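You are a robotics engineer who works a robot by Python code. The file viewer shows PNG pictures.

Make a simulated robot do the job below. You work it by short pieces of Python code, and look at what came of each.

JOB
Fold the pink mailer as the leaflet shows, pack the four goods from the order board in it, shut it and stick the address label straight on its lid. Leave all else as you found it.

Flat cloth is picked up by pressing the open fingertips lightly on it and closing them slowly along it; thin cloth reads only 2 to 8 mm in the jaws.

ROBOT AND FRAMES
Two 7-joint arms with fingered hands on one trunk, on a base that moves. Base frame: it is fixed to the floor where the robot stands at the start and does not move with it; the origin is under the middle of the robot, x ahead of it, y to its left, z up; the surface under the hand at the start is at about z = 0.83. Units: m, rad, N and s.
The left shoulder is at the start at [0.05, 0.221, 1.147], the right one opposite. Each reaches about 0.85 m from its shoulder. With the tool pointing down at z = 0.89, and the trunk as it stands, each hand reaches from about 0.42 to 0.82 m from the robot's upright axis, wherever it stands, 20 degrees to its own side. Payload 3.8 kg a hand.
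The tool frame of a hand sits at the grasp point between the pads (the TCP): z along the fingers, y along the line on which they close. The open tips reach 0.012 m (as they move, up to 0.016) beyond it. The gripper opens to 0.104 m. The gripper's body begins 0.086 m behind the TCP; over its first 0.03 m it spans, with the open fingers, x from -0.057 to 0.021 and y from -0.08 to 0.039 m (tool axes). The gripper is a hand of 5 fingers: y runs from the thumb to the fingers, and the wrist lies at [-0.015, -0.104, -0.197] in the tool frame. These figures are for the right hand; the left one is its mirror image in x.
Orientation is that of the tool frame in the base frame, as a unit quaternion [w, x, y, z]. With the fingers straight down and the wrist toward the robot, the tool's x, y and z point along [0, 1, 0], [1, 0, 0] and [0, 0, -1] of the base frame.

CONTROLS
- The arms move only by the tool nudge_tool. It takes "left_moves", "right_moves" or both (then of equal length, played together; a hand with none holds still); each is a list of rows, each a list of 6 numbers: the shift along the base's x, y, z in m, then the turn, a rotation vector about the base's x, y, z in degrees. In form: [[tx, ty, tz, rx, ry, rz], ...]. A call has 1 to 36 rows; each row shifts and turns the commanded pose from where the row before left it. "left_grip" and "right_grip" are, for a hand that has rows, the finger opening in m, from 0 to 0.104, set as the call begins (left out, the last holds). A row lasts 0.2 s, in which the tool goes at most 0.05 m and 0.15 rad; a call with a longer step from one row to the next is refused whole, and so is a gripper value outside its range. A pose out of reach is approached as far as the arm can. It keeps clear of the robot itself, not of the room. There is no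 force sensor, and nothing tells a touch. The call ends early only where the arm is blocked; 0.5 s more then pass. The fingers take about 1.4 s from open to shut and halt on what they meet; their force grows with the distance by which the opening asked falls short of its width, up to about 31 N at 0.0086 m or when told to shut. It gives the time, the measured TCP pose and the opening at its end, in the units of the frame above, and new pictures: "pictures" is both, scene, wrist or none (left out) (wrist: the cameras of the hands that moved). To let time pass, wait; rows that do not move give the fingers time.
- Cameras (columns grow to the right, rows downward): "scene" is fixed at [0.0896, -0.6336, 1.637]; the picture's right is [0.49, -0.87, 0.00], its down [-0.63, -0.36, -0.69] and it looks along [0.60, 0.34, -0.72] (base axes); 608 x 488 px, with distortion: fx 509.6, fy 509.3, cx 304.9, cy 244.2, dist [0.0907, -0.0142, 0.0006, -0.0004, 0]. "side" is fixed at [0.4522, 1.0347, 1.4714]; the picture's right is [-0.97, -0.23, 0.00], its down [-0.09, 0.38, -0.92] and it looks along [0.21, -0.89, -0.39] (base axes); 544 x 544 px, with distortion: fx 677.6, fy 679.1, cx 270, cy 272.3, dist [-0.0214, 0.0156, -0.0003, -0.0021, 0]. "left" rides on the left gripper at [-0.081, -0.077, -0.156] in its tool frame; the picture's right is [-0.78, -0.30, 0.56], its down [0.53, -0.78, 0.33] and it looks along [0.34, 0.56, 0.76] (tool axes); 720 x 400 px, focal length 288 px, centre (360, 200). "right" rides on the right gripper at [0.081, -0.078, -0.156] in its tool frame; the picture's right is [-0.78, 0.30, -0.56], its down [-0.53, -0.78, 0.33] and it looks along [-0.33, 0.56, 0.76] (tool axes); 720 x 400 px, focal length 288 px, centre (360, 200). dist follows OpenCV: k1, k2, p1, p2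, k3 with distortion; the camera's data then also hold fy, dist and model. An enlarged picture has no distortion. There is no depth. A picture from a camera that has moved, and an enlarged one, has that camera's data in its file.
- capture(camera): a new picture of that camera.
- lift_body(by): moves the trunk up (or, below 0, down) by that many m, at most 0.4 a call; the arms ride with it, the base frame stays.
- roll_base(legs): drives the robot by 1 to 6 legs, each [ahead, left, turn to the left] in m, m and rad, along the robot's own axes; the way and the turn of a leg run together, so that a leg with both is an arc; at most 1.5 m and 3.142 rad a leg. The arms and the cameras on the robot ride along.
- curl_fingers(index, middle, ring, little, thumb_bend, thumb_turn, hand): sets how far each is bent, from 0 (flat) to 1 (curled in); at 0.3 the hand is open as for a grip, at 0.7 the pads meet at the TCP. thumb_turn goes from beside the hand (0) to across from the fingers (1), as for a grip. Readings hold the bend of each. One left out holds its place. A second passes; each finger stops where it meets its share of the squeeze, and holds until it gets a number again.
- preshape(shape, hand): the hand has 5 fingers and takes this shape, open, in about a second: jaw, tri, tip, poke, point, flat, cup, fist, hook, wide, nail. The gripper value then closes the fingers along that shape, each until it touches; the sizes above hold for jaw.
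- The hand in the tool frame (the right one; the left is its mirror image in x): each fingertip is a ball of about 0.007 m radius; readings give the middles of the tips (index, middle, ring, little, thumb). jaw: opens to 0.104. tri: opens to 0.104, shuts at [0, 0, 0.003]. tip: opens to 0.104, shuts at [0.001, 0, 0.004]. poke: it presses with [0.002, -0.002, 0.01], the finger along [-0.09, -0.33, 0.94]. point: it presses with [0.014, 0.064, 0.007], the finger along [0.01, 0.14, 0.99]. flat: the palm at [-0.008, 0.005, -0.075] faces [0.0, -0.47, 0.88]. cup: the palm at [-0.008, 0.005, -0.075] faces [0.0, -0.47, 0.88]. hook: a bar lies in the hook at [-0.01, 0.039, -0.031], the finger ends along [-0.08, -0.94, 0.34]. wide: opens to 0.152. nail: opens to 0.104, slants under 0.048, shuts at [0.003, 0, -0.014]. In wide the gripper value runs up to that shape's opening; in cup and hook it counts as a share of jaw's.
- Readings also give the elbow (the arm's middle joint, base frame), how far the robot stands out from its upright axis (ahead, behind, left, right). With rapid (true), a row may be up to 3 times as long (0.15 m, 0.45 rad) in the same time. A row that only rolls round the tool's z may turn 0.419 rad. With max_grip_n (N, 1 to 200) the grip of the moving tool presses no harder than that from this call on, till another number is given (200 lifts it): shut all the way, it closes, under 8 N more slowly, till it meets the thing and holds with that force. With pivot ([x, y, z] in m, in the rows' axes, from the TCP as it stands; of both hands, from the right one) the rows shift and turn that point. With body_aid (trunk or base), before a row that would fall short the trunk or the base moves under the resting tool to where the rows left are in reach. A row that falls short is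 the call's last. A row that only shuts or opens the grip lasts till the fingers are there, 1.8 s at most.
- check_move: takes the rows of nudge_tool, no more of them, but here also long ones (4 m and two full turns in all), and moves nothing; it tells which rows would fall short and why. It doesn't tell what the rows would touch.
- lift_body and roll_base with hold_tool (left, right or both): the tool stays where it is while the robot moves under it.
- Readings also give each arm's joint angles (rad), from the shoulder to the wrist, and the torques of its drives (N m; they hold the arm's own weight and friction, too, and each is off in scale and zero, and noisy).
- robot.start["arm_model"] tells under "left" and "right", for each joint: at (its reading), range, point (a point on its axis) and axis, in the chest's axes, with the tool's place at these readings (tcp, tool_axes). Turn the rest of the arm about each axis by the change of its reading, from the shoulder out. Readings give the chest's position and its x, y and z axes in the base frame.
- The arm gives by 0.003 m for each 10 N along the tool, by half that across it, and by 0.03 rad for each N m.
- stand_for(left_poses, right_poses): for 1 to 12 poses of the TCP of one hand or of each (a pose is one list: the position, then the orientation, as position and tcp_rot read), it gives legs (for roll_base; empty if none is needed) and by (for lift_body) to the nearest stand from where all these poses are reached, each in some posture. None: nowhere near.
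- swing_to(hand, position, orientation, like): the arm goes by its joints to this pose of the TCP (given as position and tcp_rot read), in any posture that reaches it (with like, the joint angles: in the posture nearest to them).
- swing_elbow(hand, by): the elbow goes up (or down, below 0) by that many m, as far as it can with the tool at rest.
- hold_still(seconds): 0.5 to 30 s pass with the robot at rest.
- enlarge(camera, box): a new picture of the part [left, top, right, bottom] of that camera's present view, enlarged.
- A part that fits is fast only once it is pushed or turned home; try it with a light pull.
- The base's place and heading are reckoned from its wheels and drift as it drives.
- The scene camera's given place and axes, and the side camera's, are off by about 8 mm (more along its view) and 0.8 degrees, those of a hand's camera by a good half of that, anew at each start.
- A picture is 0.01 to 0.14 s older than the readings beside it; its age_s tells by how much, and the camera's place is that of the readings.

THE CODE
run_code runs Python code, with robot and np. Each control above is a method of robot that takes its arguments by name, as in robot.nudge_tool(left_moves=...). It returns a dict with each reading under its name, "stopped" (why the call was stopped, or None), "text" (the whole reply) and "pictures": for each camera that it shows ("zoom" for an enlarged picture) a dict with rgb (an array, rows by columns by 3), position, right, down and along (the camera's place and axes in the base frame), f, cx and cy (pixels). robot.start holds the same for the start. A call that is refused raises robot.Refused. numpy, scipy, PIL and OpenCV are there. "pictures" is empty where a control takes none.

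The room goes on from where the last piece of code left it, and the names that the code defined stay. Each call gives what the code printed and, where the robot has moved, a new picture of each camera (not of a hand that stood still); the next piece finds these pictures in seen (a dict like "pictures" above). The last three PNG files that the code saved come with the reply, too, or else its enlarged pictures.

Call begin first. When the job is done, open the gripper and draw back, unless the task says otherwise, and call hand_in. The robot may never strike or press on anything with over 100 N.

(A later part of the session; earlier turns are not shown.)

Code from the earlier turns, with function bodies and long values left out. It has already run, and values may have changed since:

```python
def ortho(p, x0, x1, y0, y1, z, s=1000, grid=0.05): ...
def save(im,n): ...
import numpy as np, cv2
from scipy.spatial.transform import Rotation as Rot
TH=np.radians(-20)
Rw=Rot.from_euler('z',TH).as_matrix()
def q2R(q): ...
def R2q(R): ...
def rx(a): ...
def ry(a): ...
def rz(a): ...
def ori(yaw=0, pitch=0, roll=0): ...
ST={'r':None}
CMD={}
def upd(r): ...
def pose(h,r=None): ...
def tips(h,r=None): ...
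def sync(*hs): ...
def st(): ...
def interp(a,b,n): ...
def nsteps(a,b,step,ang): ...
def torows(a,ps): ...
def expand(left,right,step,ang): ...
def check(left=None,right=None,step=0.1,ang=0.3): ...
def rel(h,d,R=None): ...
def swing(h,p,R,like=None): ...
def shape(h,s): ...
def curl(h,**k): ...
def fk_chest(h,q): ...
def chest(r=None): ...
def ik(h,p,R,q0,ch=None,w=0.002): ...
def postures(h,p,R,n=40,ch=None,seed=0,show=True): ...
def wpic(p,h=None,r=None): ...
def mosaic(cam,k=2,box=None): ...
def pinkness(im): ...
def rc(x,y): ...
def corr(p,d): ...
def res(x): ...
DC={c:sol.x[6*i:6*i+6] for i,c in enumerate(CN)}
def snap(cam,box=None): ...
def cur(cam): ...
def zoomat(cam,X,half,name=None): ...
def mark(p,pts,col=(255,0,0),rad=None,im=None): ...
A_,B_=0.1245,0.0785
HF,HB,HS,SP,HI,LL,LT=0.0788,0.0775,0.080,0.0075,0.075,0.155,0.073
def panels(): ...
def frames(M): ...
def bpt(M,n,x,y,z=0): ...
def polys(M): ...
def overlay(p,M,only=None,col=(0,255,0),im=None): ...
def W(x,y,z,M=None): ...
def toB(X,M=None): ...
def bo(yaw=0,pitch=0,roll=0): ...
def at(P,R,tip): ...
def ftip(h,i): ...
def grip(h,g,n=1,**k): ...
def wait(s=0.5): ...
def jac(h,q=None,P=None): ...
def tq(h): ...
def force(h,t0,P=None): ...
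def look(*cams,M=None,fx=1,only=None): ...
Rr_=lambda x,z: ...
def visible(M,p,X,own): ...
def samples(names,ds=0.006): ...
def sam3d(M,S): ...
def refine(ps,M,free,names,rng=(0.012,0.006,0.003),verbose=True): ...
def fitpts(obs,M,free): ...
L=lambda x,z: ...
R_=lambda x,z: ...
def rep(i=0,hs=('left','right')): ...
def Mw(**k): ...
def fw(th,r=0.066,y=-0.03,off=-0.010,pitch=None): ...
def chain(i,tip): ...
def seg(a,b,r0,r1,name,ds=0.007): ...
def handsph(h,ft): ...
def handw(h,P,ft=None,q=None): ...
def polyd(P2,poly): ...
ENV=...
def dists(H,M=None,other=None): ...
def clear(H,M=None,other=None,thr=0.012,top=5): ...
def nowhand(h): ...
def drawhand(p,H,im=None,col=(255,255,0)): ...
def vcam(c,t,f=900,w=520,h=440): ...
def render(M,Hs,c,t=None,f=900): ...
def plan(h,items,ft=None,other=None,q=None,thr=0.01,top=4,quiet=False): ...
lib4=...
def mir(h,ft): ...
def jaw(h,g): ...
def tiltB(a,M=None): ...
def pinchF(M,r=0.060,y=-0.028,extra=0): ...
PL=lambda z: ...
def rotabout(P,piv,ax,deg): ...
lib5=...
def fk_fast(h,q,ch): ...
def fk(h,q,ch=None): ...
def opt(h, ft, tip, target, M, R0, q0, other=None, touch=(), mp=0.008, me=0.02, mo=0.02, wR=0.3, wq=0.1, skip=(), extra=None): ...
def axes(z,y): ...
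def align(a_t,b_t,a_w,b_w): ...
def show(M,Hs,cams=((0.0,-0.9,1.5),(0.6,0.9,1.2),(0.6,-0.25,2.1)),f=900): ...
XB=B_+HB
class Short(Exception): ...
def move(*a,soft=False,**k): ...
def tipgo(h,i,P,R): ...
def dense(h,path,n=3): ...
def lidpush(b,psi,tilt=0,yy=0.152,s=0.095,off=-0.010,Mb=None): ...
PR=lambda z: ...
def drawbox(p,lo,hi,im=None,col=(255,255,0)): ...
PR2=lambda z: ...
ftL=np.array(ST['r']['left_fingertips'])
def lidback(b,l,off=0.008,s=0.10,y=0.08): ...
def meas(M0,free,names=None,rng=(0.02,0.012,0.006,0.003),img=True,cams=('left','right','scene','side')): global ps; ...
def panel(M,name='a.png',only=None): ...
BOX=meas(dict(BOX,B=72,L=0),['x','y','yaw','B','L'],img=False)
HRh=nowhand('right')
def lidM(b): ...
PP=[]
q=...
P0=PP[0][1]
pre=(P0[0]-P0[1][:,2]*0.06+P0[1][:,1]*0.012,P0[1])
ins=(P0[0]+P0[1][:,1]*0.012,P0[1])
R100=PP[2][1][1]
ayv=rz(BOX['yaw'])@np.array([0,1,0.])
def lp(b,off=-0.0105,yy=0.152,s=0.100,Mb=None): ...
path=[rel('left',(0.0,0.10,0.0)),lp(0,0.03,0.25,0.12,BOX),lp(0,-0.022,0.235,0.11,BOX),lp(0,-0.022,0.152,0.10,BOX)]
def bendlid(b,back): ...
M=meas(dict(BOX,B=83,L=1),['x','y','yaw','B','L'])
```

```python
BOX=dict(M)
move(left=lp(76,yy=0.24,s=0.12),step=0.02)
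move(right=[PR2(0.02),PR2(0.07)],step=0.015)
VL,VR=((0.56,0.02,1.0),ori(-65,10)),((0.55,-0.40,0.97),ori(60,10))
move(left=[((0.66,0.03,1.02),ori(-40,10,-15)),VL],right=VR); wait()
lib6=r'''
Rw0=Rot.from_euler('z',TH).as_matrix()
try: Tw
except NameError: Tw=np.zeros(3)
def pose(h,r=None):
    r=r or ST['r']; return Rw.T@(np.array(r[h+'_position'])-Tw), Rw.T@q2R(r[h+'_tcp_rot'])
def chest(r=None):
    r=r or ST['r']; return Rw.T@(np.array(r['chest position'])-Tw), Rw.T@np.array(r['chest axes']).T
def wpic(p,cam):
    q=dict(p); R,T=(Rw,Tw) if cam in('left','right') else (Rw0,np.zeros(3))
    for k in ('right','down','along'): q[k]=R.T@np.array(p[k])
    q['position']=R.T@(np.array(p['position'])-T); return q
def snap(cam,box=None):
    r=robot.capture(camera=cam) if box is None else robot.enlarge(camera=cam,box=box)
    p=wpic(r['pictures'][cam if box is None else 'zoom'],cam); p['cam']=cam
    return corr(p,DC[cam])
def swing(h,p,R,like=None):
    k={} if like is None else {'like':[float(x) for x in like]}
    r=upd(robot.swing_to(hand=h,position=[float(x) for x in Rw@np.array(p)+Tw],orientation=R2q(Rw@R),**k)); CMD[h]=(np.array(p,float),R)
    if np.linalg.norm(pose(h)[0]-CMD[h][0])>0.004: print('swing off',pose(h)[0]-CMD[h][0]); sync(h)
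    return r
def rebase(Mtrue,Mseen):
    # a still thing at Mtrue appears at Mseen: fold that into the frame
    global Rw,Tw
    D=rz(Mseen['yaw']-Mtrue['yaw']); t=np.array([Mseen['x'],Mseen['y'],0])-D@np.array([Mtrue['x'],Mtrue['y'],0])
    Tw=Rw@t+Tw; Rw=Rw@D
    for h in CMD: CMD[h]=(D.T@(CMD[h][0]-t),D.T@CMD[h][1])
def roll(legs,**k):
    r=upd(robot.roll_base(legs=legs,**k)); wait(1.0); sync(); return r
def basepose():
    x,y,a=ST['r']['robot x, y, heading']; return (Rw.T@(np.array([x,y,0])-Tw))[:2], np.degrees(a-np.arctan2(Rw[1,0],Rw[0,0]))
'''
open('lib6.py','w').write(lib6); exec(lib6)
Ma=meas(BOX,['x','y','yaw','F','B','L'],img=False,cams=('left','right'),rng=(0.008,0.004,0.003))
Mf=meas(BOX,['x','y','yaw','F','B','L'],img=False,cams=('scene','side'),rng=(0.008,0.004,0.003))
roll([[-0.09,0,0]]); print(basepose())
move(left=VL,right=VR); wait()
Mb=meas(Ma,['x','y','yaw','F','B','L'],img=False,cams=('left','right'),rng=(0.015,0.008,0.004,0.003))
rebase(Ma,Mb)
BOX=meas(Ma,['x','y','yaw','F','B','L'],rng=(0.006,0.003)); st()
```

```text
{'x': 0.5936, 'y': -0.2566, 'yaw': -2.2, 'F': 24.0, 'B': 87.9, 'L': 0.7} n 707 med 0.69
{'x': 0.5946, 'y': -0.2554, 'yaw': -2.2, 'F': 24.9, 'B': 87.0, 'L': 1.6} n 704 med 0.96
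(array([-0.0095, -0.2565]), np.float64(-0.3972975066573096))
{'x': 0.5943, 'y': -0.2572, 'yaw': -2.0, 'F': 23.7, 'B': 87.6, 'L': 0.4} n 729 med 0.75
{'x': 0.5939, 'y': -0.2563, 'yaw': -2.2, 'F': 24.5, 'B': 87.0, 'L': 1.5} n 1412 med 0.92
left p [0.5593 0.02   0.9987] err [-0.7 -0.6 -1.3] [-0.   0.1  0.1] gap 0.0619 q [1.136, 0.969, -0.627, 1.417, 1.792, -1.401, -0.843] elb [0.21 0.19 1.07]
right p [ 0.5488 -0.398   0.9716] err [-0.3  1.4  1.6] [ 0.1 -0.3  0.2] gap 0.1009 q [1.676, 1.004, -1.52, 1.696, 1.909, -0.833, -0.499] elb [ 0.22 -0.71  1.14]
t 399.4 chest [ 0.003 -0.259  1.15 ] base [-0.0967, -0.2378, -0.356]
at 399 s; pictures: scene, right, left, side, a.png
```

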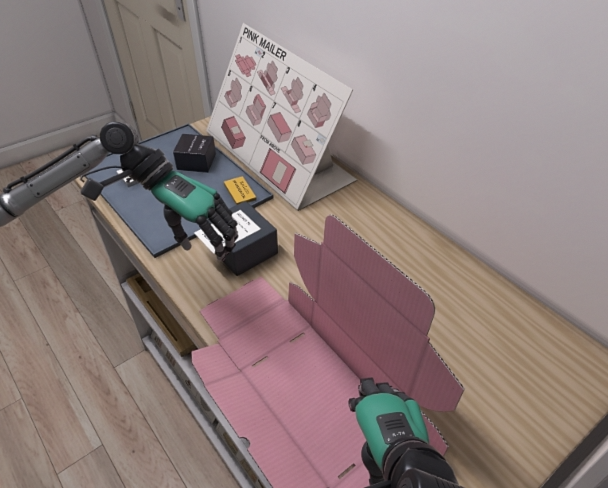

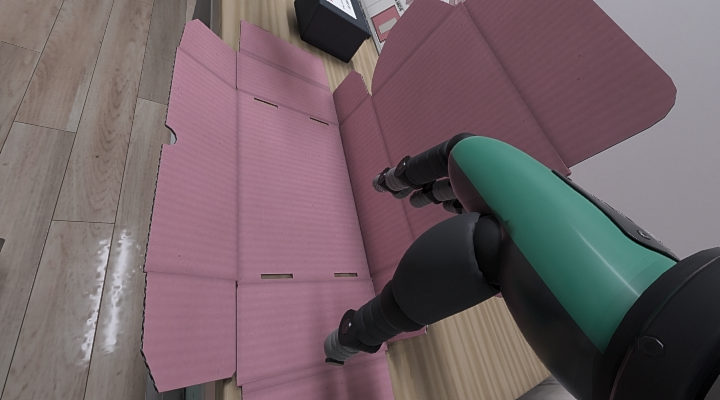

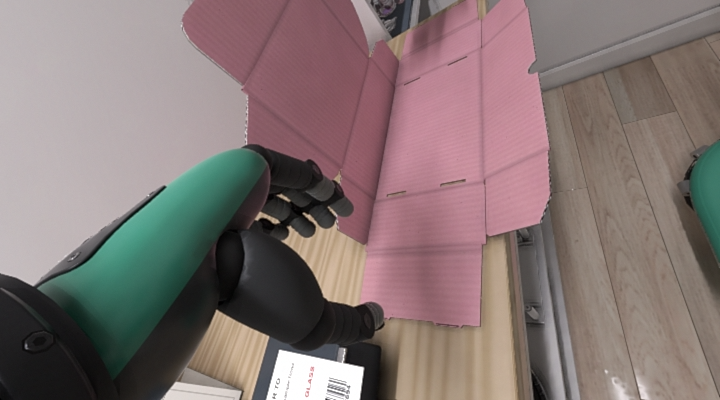

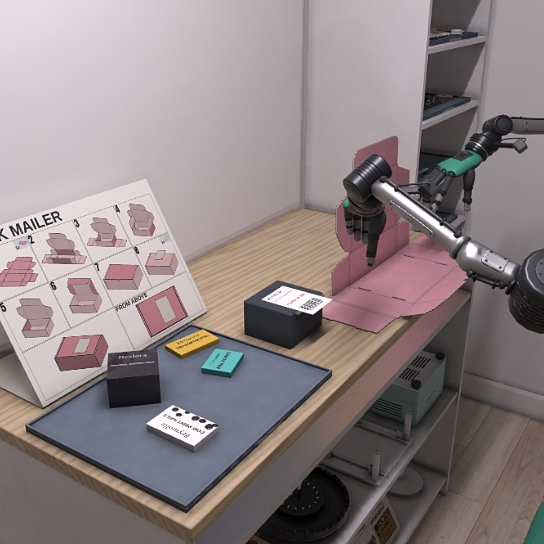

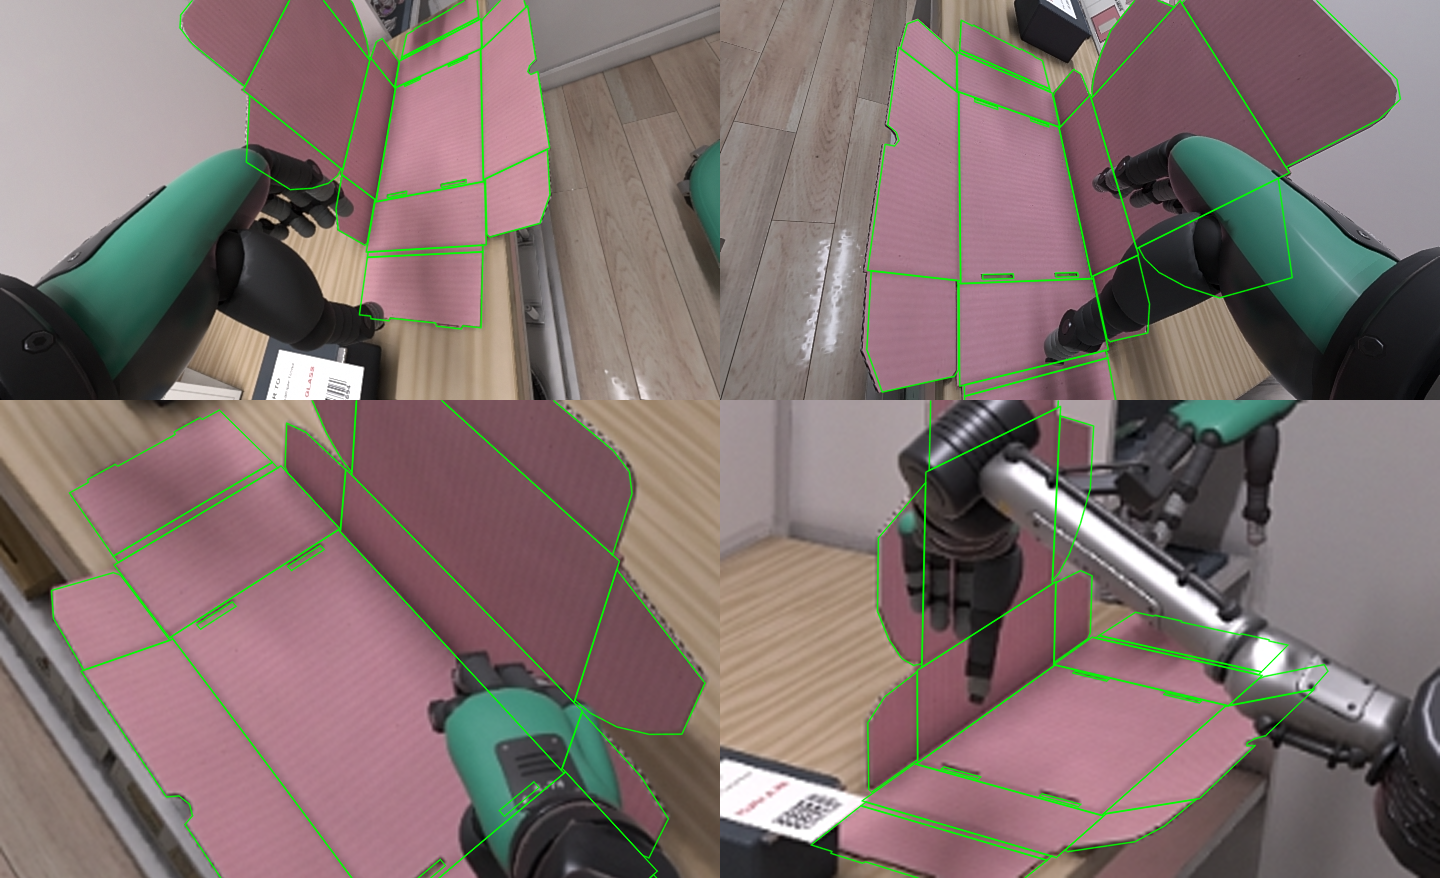

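```python
grip('right',0.0); grip('left',0.104); wait(0.5)
ftR=np.array(ST['r']['right_fingertips']); print(ftR)
PL=lambda z:(W(-0.002,0.03,z),bo(-84))
o=plan('left',[(z,PL(z),dict(BOX,F=120)) for z in (0.15,0.011)],thr=0.03,top=12); HLh=o[-1][1]
def fw(th,r=0.062,off=-0.011,y=0.03,pitch=None):
    pitch=np.interp(th,[24,60,90,120],[100,80,62,50]) if pitch is None else pitch
    return at(bpt(Mw(F=th),'F',-B_-r,y,off),bo(10,pitch),ftR[1])
path=[((0.47,-0.33,0.98),bo(25,40)),fw(24,0.12,0.03,pitch=70),fw(24,0.115,-0.03,pitch=95),fw(24,0.062,-0.03)]
plan('right',[(i,P,BOX) for i,P in enumerate(dense('right',path,2))]+[(t,fw(t),Mw(F=t)) for t in (24,40,60,75,90,105,120)],other=HLh,thr=0.02,top=6)
r=check(right=path+[fw(t) for t in (24,40,60,90,120)],step=0.05,ang=0.2)
```

```text
[[ 0.0061  0.0159  0.0032]
 [-0.0112  0.003   0.0041]
 [-0.0281  0.0026 -0.0002]
 [-0.0426  0.0054 -0.0117]
 [ 0.0014 -0.006   0.0028]]
0.15 e0 j6:0.52 elb [0.32 0.03 1.09] 
0.011 e0 j2:0.71 elb [0.31 0.03 1.03] base/index2:0 base/middle2:1 base/thumb2:2 table/index2:3 table/middle2:3 table/thumb2:4 base/ring2:5 table/ring2:7 F/thumb0:16 base/little2:23 F/index0:25 table/little2:26
0 e0 j4:0.34 elb [ 0.17 -0.74  1.11] 
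1 e0 j4:0.05 elb [ 0.16 -0.73  1.05] 
2 e0 j4:0.15 elb [ 0.18 -0.67  0.96] 
3 e0 j4:0.50 elb [ 0.18 -0.58  0.91] 
4 e0 j6:0.46 elb [ 0.18 -0.56  0.9 ] 
5 e0 j6:0.28 elb [ 0.18 -0.53  0.89] 
6 e0 j6:0.26 elb [ 0.18 -0.52  0.89] F/index2:20
7 e0 j6:0.24 elb [ 0.19 -0.5   0.89] F/index2:12
24 e0 j6:0.27 elb [ 0.2  -0.51  0.9 ] F/index2:-8 F/middle2:1 F/ring2:3 F/little2:6 F/thumb2:9
40 e0 j6:0.41 elb [ 0.2  -0.54  0.91] F/index2:-6 F/middle2:1 F/ring2:3 F/little2:6 F/thumb2:9
60 e0 j6:0.55 elb [ 0.2  -0.56  0.92] F/index2:-4 F/middle2:1 F/ring2:2 F/little2:7 F/thumb2:9
75 e0 j6:0.64 elb [ 0.21 -0.57  0.92] F/index2:-2 F/middle2:1 F/ring2:2 F/little2:8 F/thumb2:9
90 e0 j4:0.62 elb [ 0.22 -0.58  0.93] F/index2:-1 F/middle2:1 F/ring2:2 F/thumb2:8 F/little2:9
105 e0 j4:0.60 elb [ 0.22 -0.58  0.94] F/index2:1 F/middle2:1 F/ring2:3 F/thumb2:7 F/little2:10
120 e0 j4:0.61 elb [ 0.23 -0.58  0.95] F/middle2:1 F/index2:3 F/ring2:3 F/thumb2:5 F/little2:12
every row is in reach
right fingertips at the last pose, as now bent (base frame): [[0.435, -0.377, 0.896], [0.428, -0.393, 0.893], [0.422, -0.41, 0.896], [0.411, -0.423, 0.905], [0.428, -0.383, 0.896]]
at 410 s; pictures: scene, right, left, side
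```

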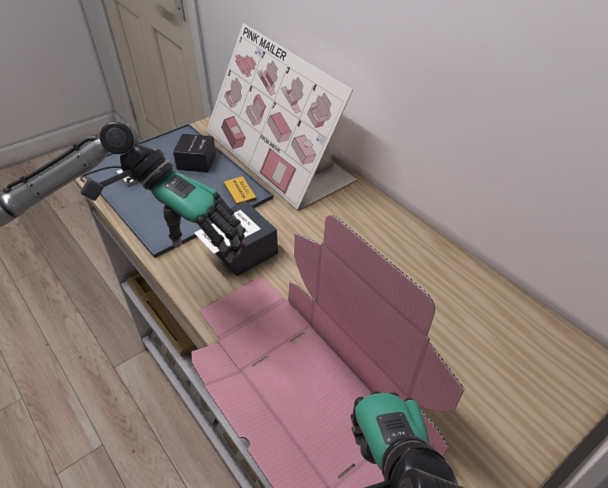

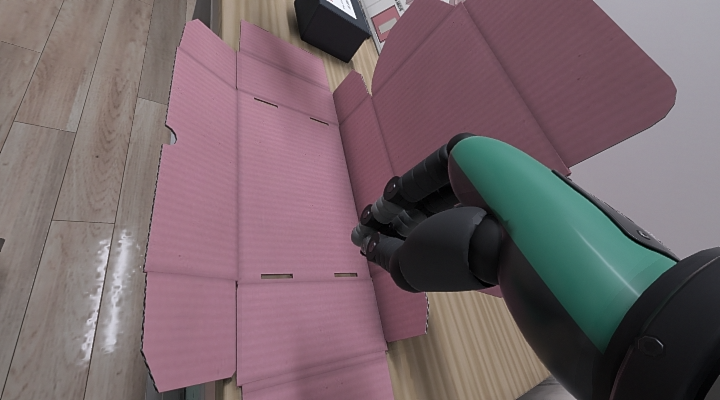

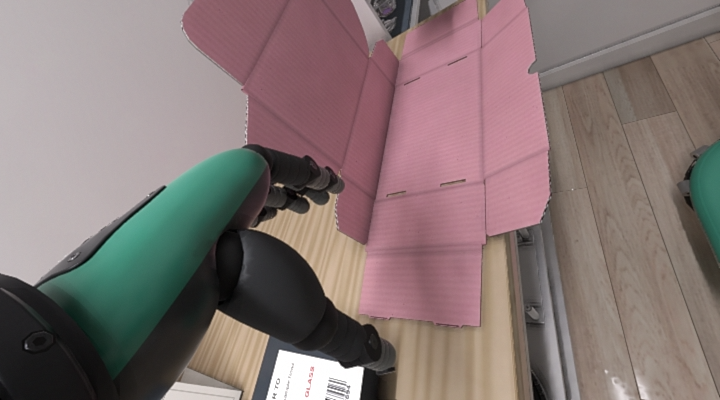

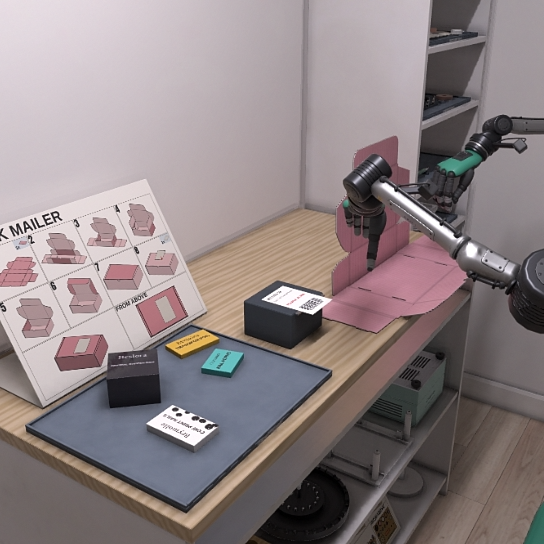

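```python
fw0=fw
def fw(th,r=0.061,off=-0.011,y=0.04,pitch=None): return fw0(th,r,off,y,pitch)
path=[((0.47,-0.33,0.98),bo(25,40)),fw(24,0.12,0.03,pitch=70),fw(24,0.115,-0.03,pitch=95),fw(24,0.062,-0.03)]
move(right=path[:3],step=0.025)
move(left=[PL(0.14),PL(0.02)]); wait(); t0={h:tq(h) for h in ('left','right')}
move(left=PL(-0.006),step=0.005); rep(0,['left'])
move(right=path[3],step=0.012)
move(right=[fw(t,off=-0.014) for t in (24,35,45,55,65,75)],step=0.008,ang=0.06); rep(0)
M=meas(Mw(F=75),['x','y','yaw','F'])
```

```text
left err [-0.4 -1.1 13.8] tip [ -2.2 -28.8   5.9] F [  0.8  -5.8 -23.5]
left err [ 0.9  0.9 16. ] tip [ -1.1 -26.7   7.9] F [  0.5  -8.7 -23.8]
right err [-2.5 -0.3  1.3] tip [-111.9   56.4   59. ] F [7.8 2.5 3.4]
{'x': 0.5953, 'y': -0.2564, 'yaw': -2.2, 'F': 68.0} n 807 med 0.9
at 431 s; pictures: scene, right, left, side, a.png
```

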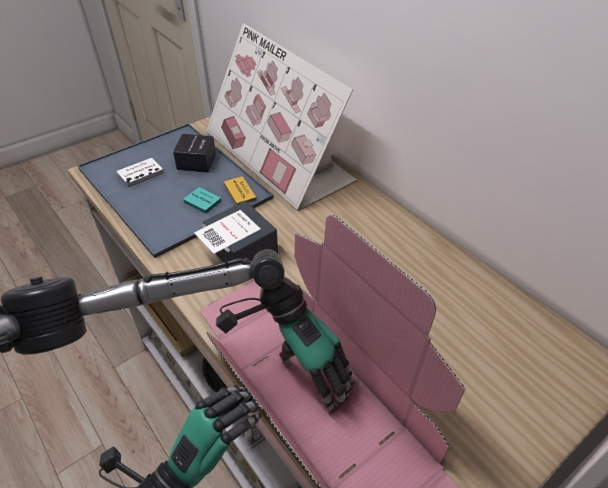

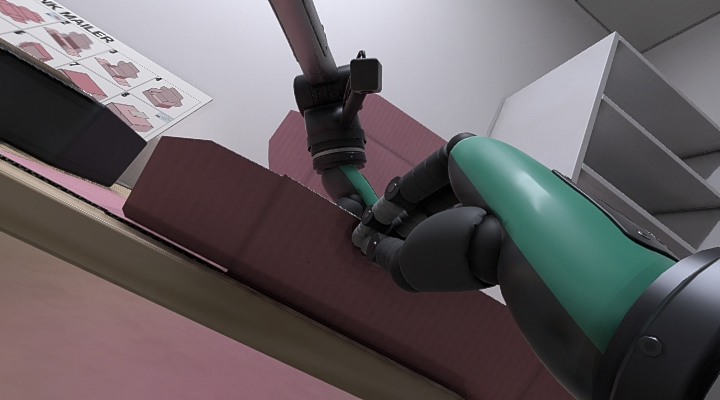

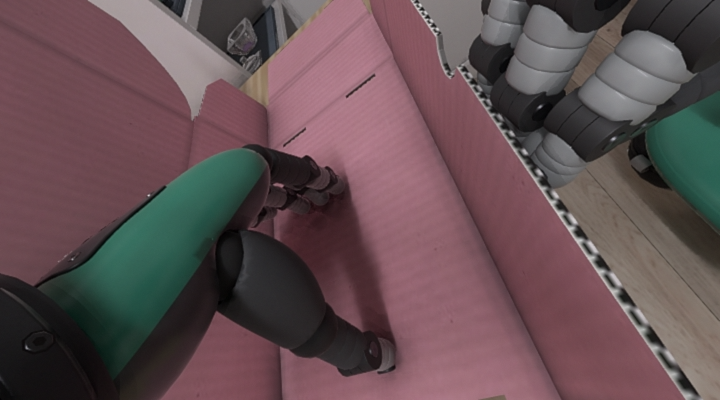

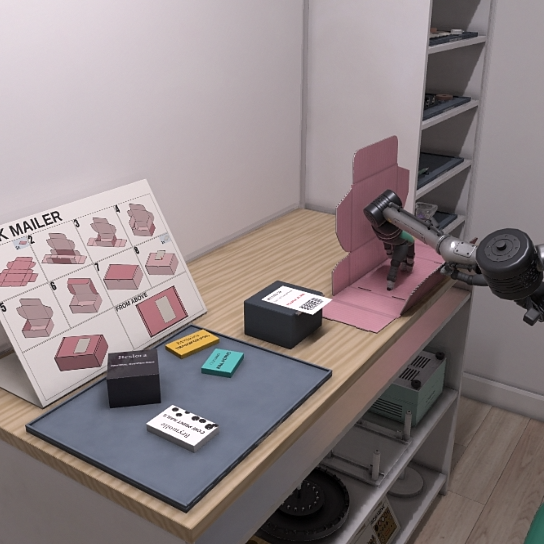

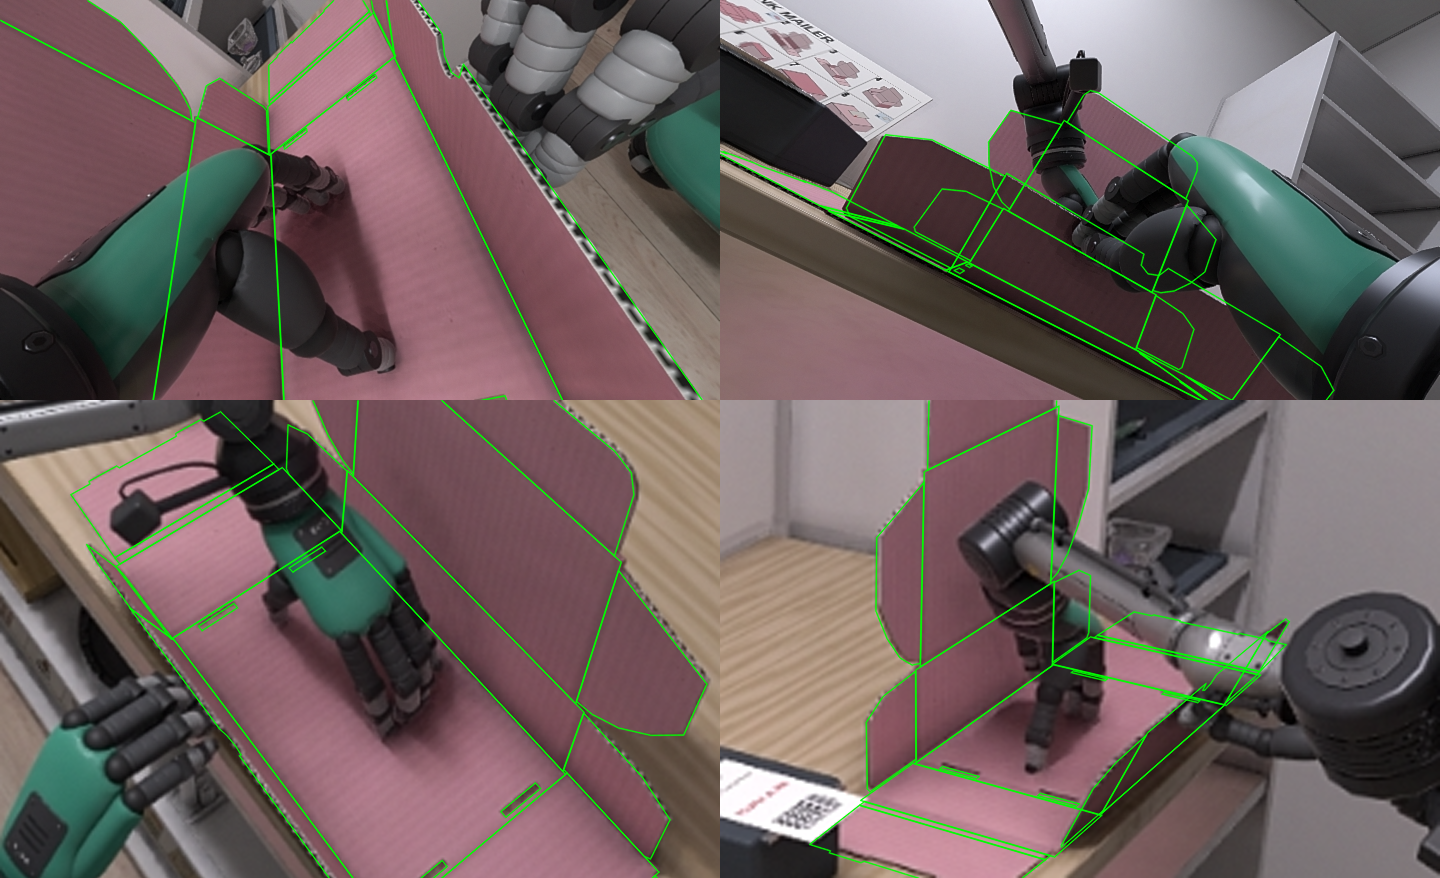

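```python
BOX=dict(M)
move(right=[fw(t,off=-0.013) for t in (85,95,105,113,120)],step=0.008,ang=0.06); rep(0); wait(1)
M1=meas(Mw(F=113),['x','y','yaw','F'],img=False)
move(right=[fw(t,off=-0.014) for t in (105,90,72)],step=0.012); wait()
M=meas(dict(M1,F=85),['x','y','yaw','F'])
```

```text
left err [ 0.6 -0.9 15.3] tip [ -2.7 -28.5   7.2] F [ -0.2  -7.4 -22.7]
right err [-2.9  0.6  2.2] tip [-64.1  59.1  64.2] F [11.9  4.2  1. ]
{'x': 0.5947, 'y': -0.2565, 'yaw': -2.3, 'F': 112.6} n 799 med 0.98
{'x': 0.5948, 'y': -0.2565, 'yaw': -2.2, 'F': 84.2} n 862 med 0.9
at 446 s; pictures: scene, side, a.png
```

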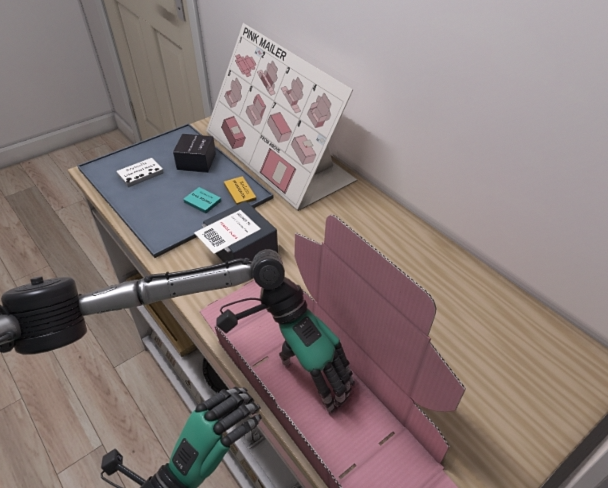

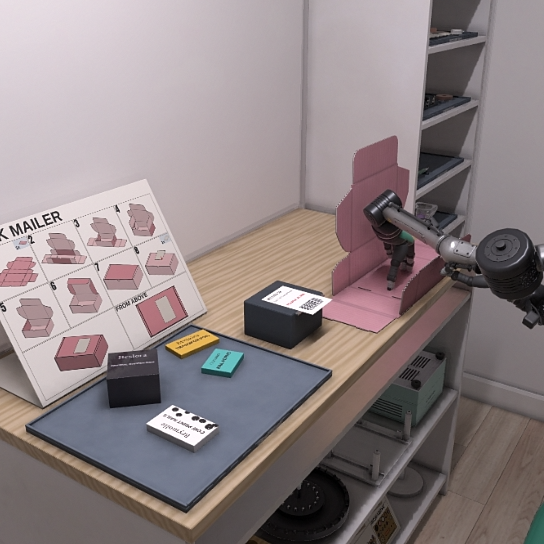

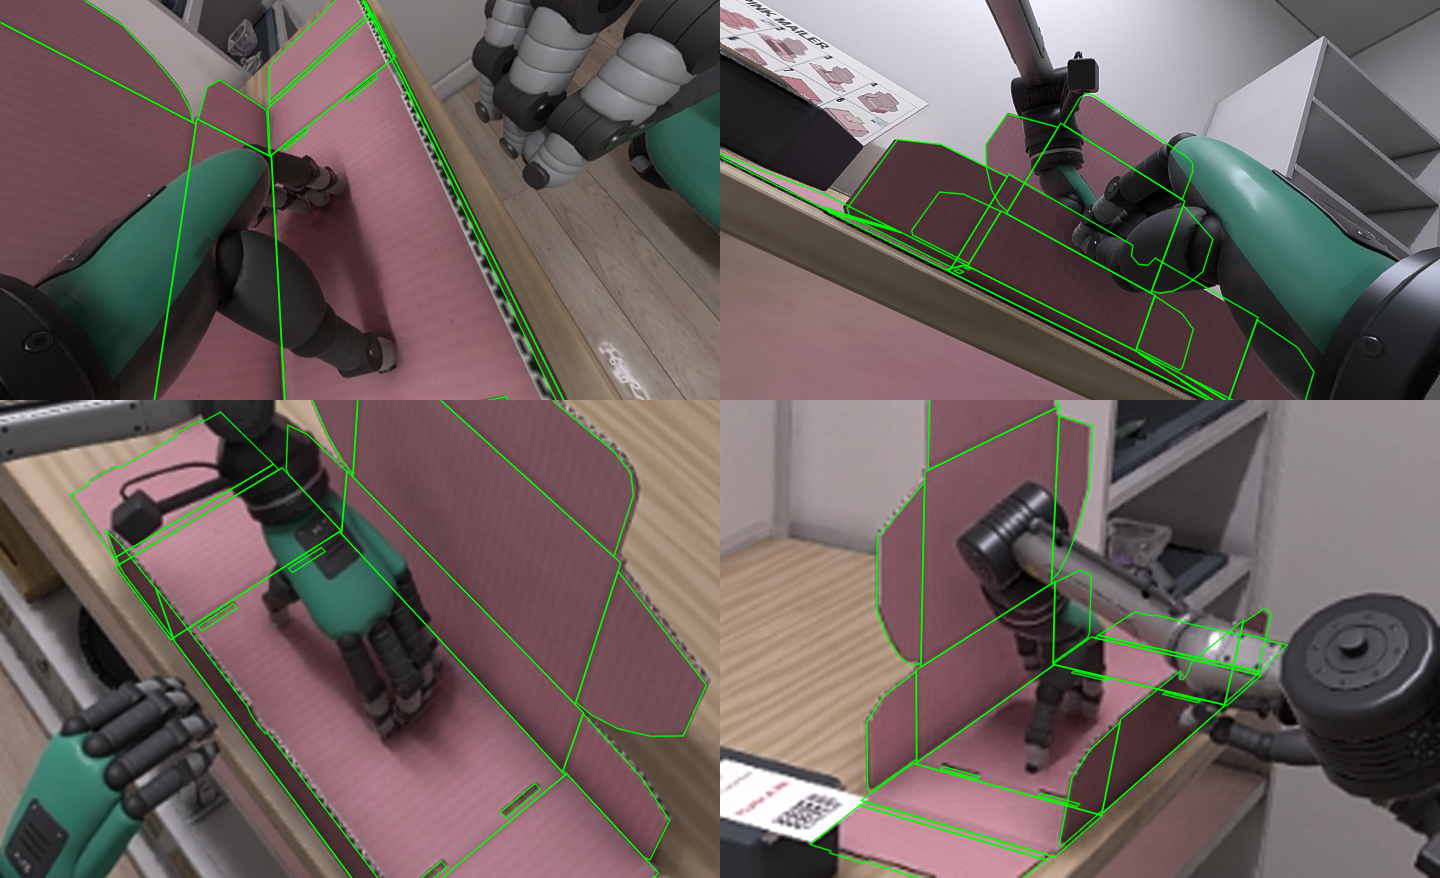

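```python
move(right=[fw(t,off=-0.013) for t in (90,105,113,119)],step=0.01,ang=0.08); wait(1)
move(right=[fw(t,off=-0.014) for t in (105,90,72)],step=0.012); wait()
M=meas(dict(M,F=88),['x','y','yaw','F'],rng=(0.008,0.004,0.003),img=False)
z=zoomat('left',bpt(M,'F',-B_-HF,0.06),180); 
z2=zoomat('side',W(-B_,0.15,0.04),45)
save(np.hstack([overlay(z,M),overlay(z2,M)[70:470]]),'a.png')
```

```text
{'x': 0.5949, 'y': -0.2566, 'yaw': -2.2, 'F': 85.6} n 869 med 0.93
at 460 s; pictures: scene, side, a.png
```

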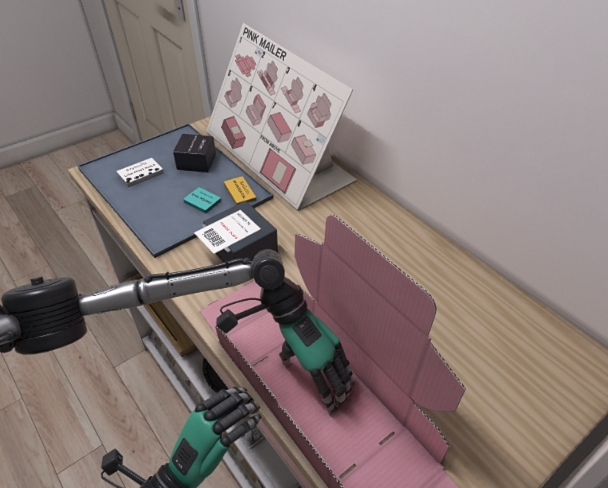

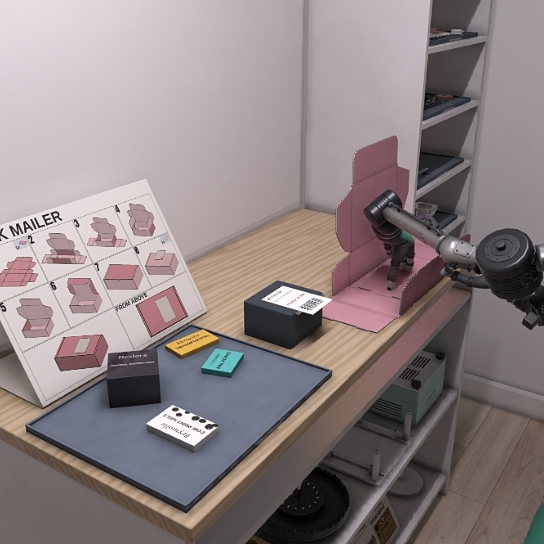

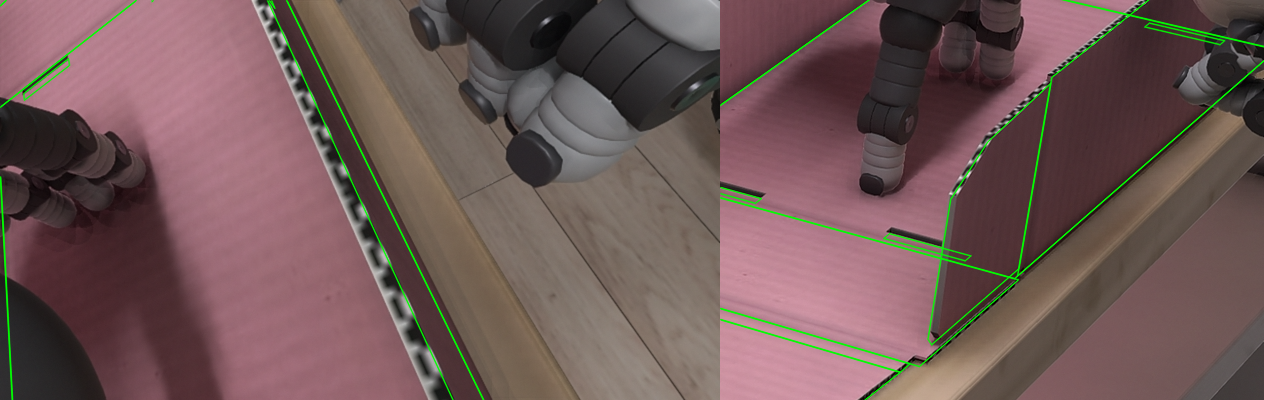

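```python
move(right=[fw(t,off=-0.013) for t in (90,105,113,119.5)],step=0.01,ang=0.08); wait(1)
move(right=[fw(t,off=-0.014) for t in (105,90,72)],step=0.012); wait()
M=meas(dict(M,F=88),['x','y','yaw','F'],rng=(0.008,0.004,0.003),img=False)
BOX=dict(M)
move(right=[fw(72,0.12,-0.04,y=0.0),((0.45,-0.38,0.98),bo(25,40))],step=0.025)
move(left=[PL(0.02)],step=0.008); move(left=[PL(0.14),VL]); move(right=VR); wait()
BOX=meas(BOX,['x','y','yaw','F','B','L'],rng=(0.008,0.004,0.003))
```

```text
{'x': 0.5949, 'y': -0.2566, 'yaw': -2.2, 'F': 86.9} n 851 med 0.9
short ['right'] [array([-0.0057,  0.0444, -0.0134])]
time: 474.6
right hand out of reach, approached as far as the arm can: row 9 (row 9: joint 4 at its end (1 is at the shoulder); short by 0.021 m and 0.087 rad)
right joints allow a turn about the tool's z of: [1.92, -0.873]
Traceback (most recent call last):
  File "code61", line 6, in <module>
    move(right=[fw(72,0.12,-0.04,y=0.0),((0.45,-0.38,0.98),bo(25,40))],step=0.025)
    ~~~~^^^^^^^^^^^^^^^^^^^^^^^^^^^^^^^^^^^^^^^^^^^^^^^^^^^^^^^^^^^^^^^^^^^^^^^^^^
  File "code38", line 7, in move
    if not ok and not soft: raise Short()
                            ^^^^^^^^^^^^^
Short
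at 475 s; pictures: scene, right, side
```

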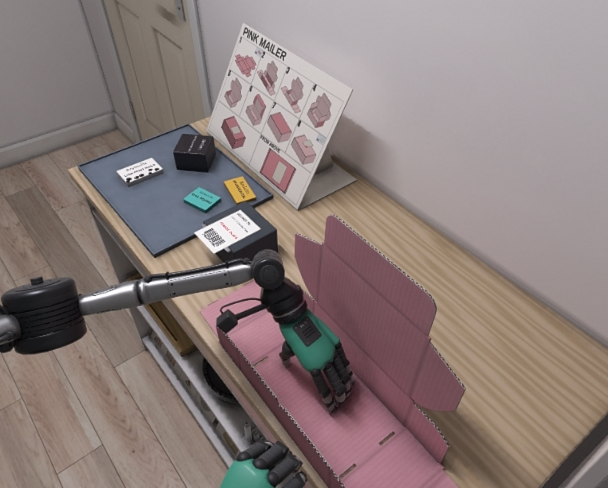

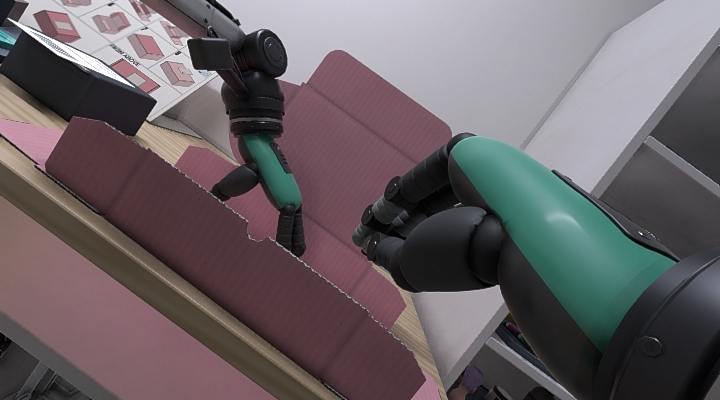

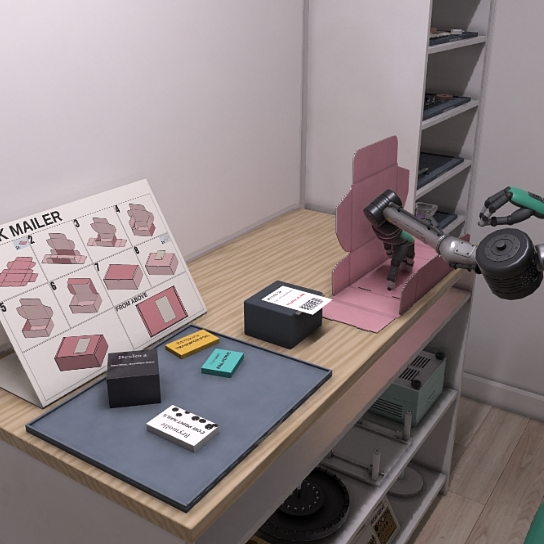

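```python
path=[((0.50,-0.38,0.97),bo(30,35)),((0.54,-0.44,0.98),bo(45,25))]
HLh=nowhand('left')
plan('right',[(i,P,BOX) for i,P in enumerate(dense('right',path,2))],other=HLh,thr=0.03)
move(right=path,step=0.02)
r=shape('right','point'); wait(); POINT=np.array(ST['r']['right_fingertips']); print(POINT)
z1=snap('right'); H1=nowhand('right'); s1=zoomat('scene',pose('right')[0],70)
r=shape('right','poke'); wait(); POKE=np.array(ST['r']['right_fingertips']); print(POKE)
z2=snap('right'); H2=nowhand('right')
save(np.vstack([drawhand(z1,H1),drawhand(z2,H2)]),'a.png')
```

```text
0 e0 j4:0.07 elb [ 0.13 -0.74  1.07] 
1 e0 j4:0.19 elb [ 0.14 -0.75  1.1 ] 
2 e0 j4:0.35 elb [ 0.13 -0.75  1.12] 
3 e0 j4:0.55 elb [ 0.14 -0.75  1.12] 
[[ 0.014   0.0625  0.    ]
 [-0.0101 -0.0065 -0.0575]
 [-0.025  -0.01   -0.063 ]
 [-0.0363 -0.0102 -0.0668]
 [ 0.0179  0.0309 -0.0273]]
[[ 0.0019 -0.0005  0.0031]
 [-0.0089 -0.0043 -0.0463]
 [-0.0256 -0.0071 -0.0552]
 [-0.0372 -0.0092 -0.0612]
 [ 0.0056 -0.0038 -0.0413]]
at 488 s; pictures: scene, right, side, a.png
```

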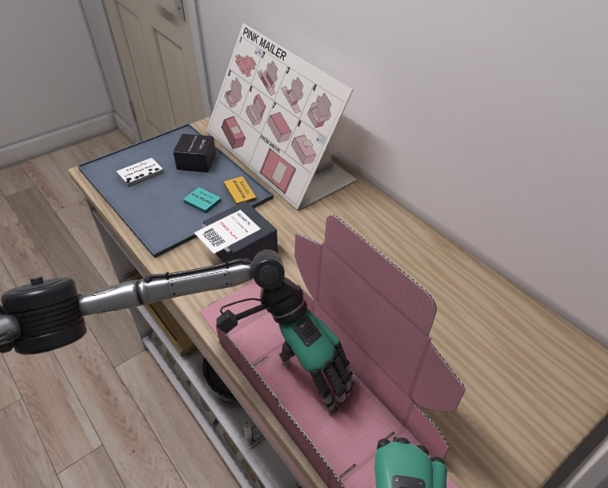

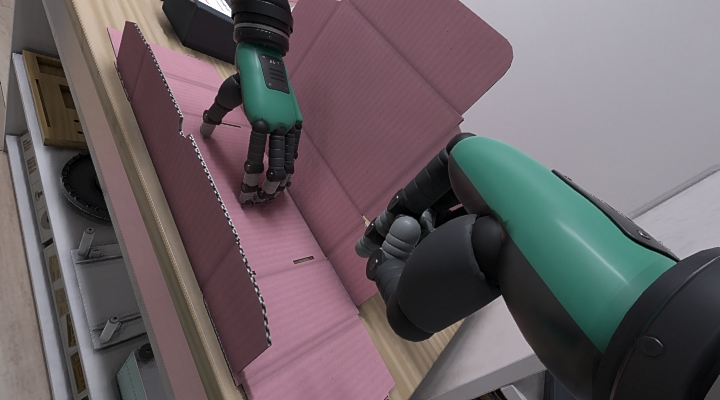

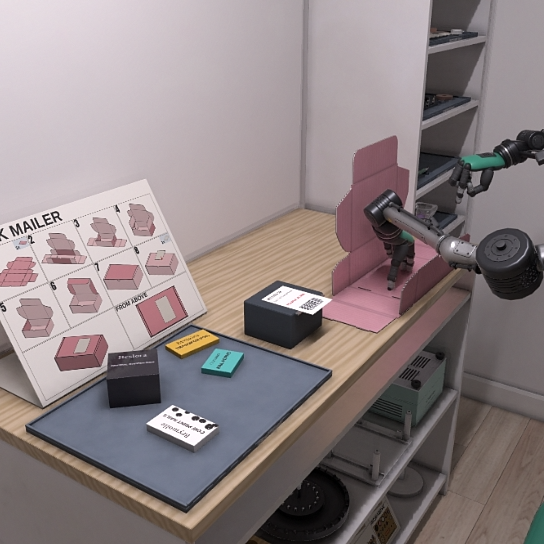

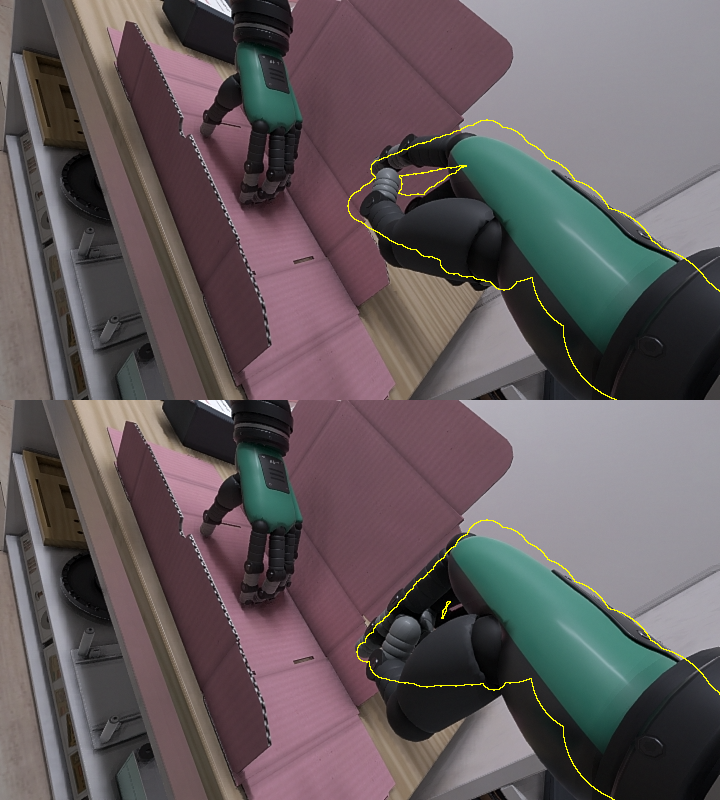

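```python
lib4=lib4.replace("an=np.array([0,-ks[0]*a,-(ks[0]+ks[1])*a]);","a1,a2=(ks[0]*a,ks[1]*a) if i<4 else (0.12*a+1.5*max(0,a-1.55),min(a,1.55)); an=np.array([0,-a1,-a1-a2]);").replace("hi=1.9","hi=1.9 if i<4 else 2.6")
open('lib4.py','w').write(lib4); _E=dict(ENV); exec(lib4); ENV.update(_E)
def earpt(M,n,u=0.038,v=0.058,off=-0.0098):
    sx=-1 if n[0]=='F' else 1; sy=1 if n[1]=='L' else -1
    return bpt(M,n,sx*(B_+u),sy*(0.122+v),off)
def stroke(h,ft,tip,tfun,Mfun,Rfun,angs,a0,other,touch=('index2',),verbose=True,q0=None,**k):
    out={}; q00=np.array(ST['r'][h+'_joint angles']) if q0 is None else q0
    i0=angs.index(a0)
    for seq in (angs[i0:],angs[:i0+1][::-1]):
        q=q00; dR=np.eye(3)
        for a in seq:
            if a not in out:
                M=Mfun(a); R0=Rfun(a)
                P,q=opt2(h,ft,tip,tfun(M),M,R0,dR@R0,q,other,touch,**k); out[a]=(P,q,M,R0)
            P,q,M,R0=out[a]; dR=P[1]@R0.T
    if verbose:
        for a in angs:
            P,q,M,R0=out[a]; print(a,q.round(2),'dR%.0f'%np.degrees(Rot.from_matrix(P[1]@R0.T).magnitude()),clear(handw(h,P,ft,q),M,other,0.016,6))
    return out
lib5=lib5.replace("def opt(h,ft,tip,target,M,R0,q0,other=None,touch=(),","def opt(h,ft,tip,target,M,R0,q0,other=None,touch=(),Rinit=None,").replace("q1,_=ik(h,target-R0@tip,R0,q0,ch)","Ri=R0 if Rinit is None else Rinit; q1,_=ik(h,target-Ri@tip,Ri,q0,ch)")
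open('lib5.py','w').write(lib5); exec(lib5)
def opt2(h,ft,tip,target,M,R0,Ri,q,other,touch,mp=0.008,wq=0.02,**k): return opt(h,ft,tip,target,M,R0,q,other=other,touch=touch,Rinit=Ri,mp=mp,wq=wq,**k)
angs=[0,15,30,45,60,75,90,105,120,128]
SFR=stroke('right',POKE,POKE[0],lambda M:earpt(M,'FR'),lambda a:Mw(FR=a),lambda a:bo(np.interp(a,[0,128],[15,85]),np.interp(a,[0,128],[55,40])),angs,60,HLh)
SBR=stroke('right',POKE,POKE[0],lambda M:earpt(M,'BR'),lambda a:Mw(BR=a),lambda a:bo(np.interp(a,[0,128],[60,85]),np.interp(a,[0,128],[25,40]),np.interp(a,[0,128],[25,0])),angs,90,HLh)
save(np.vstack([show(S[a][2],[HLh,handw('right',S[a][0],POKE,S[a][1])],cams=((0.0,-0.9,1.5),(0.6,-1.5,1.1),(0.6,-0.25,2.1)),f=800) for S,a in((SBR,0),(SBR,120))]),'a.png')
```

```text
0 [ 1.18  1.21 -1.85  2.15  2.1   1.02 -0.94] dR0 FR/index2:0
15 [ 1.24  1.25 -1.84  2.07  1.98  0.79 -0.77] dR0 FR/index2:0
30 [ 1.29  1.25 -1.82  1.97  1.77  0.59 -0.52] dR1 FR/index2:0
45 [ 1.34  1.21 -1.81  1.86  1.41  0.47 -0.14] dR1 FR/index2:0
60 [ 1.43  1.15 -1.87  1.75  1.08  0.45  0.22] dR1 FR/index2:0
75 [ 1.6   1.04 -2.05  1.59  0.83  0.59  0.55] dR2 FR/index2:0
90 [ 1.67  0.91 -2.16  1.44  0.69  0.74  0.75] dR3 FR/index2:0
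105 [ 1.7   0.78 -2.22  1.28  0.59  0.9   0.89] dR4 FR/index2:0
120 [ 1.7   0.66 -2.25  1.11  0.53  1.07  1.  ] dR5 FR/index2:0
128 [ 1.69  0.59 -2.27  1.02  0.5   1.16  1.05] dR6 FR/index2:0
0 [ 1.31  0.71 -1.28  1.01  2.13 -0.65 -0.55] dR24 BR/index2:0 BR/thumb2:2 BR/middle2:10
15 [ 1.06  0.72 -0.99  1.01  2.44 -0.69 -0.97] dR25 BR/index2:0 BR/thumb2:4 BR/middle1:15
30 [ 1.14  0.66 -1.    0.88  2.41 -0.93 -1.11] dR14 BR/index2:0 BR/thumb1:7
45 [ 1.18  0.59 -1.    0.74  2.41 -1.12 -1.23] dR8 BR/index2:0 BR/thumb2:13
60 [ 1.2   0.55 -0.99  0.68  2.41 -1.23 -1.34] dR6 BR/index2:0 DR/middle0:14
75 [ 1.18  0.54 -0.98  0.71  2.42 -1.24 -1.43] dR5 BR/index2:0 DR/ring0:11 BR/middle1:13 DR/little1:13
90 [ 1.12  0.58 -0.95  0.84  2.43 -1.17 -1.49] dR5 BR/index2:0 DR/little1:8 BR/middle1:11 DR/palm:12
105 [ 1.14  0.53 -0.95  0.79  2.42 -1.21 -1.58] dR4 BR/index2:0 DR/little0:8 BR/middle1:8 DR/palm:11 BR/ring1:12
120 [ 1.14  0.48 -0.94  0.74  2.42 -1.23 -1.69] dR5 BR/index2:0 BR/middle1:7 BR/ring1:8 DR/little0:10 DR/palm:13 L/little1:13
128 [ 1.13  0.48 -0.93  0.78  2.41 -1.19 -1.73] dR6 BR/index2:0 BR/ring1:7 BR/middle1:8 DR/little1:11 L/little1:11 BR/little1:13
at 488 s; pictures: a.png
```

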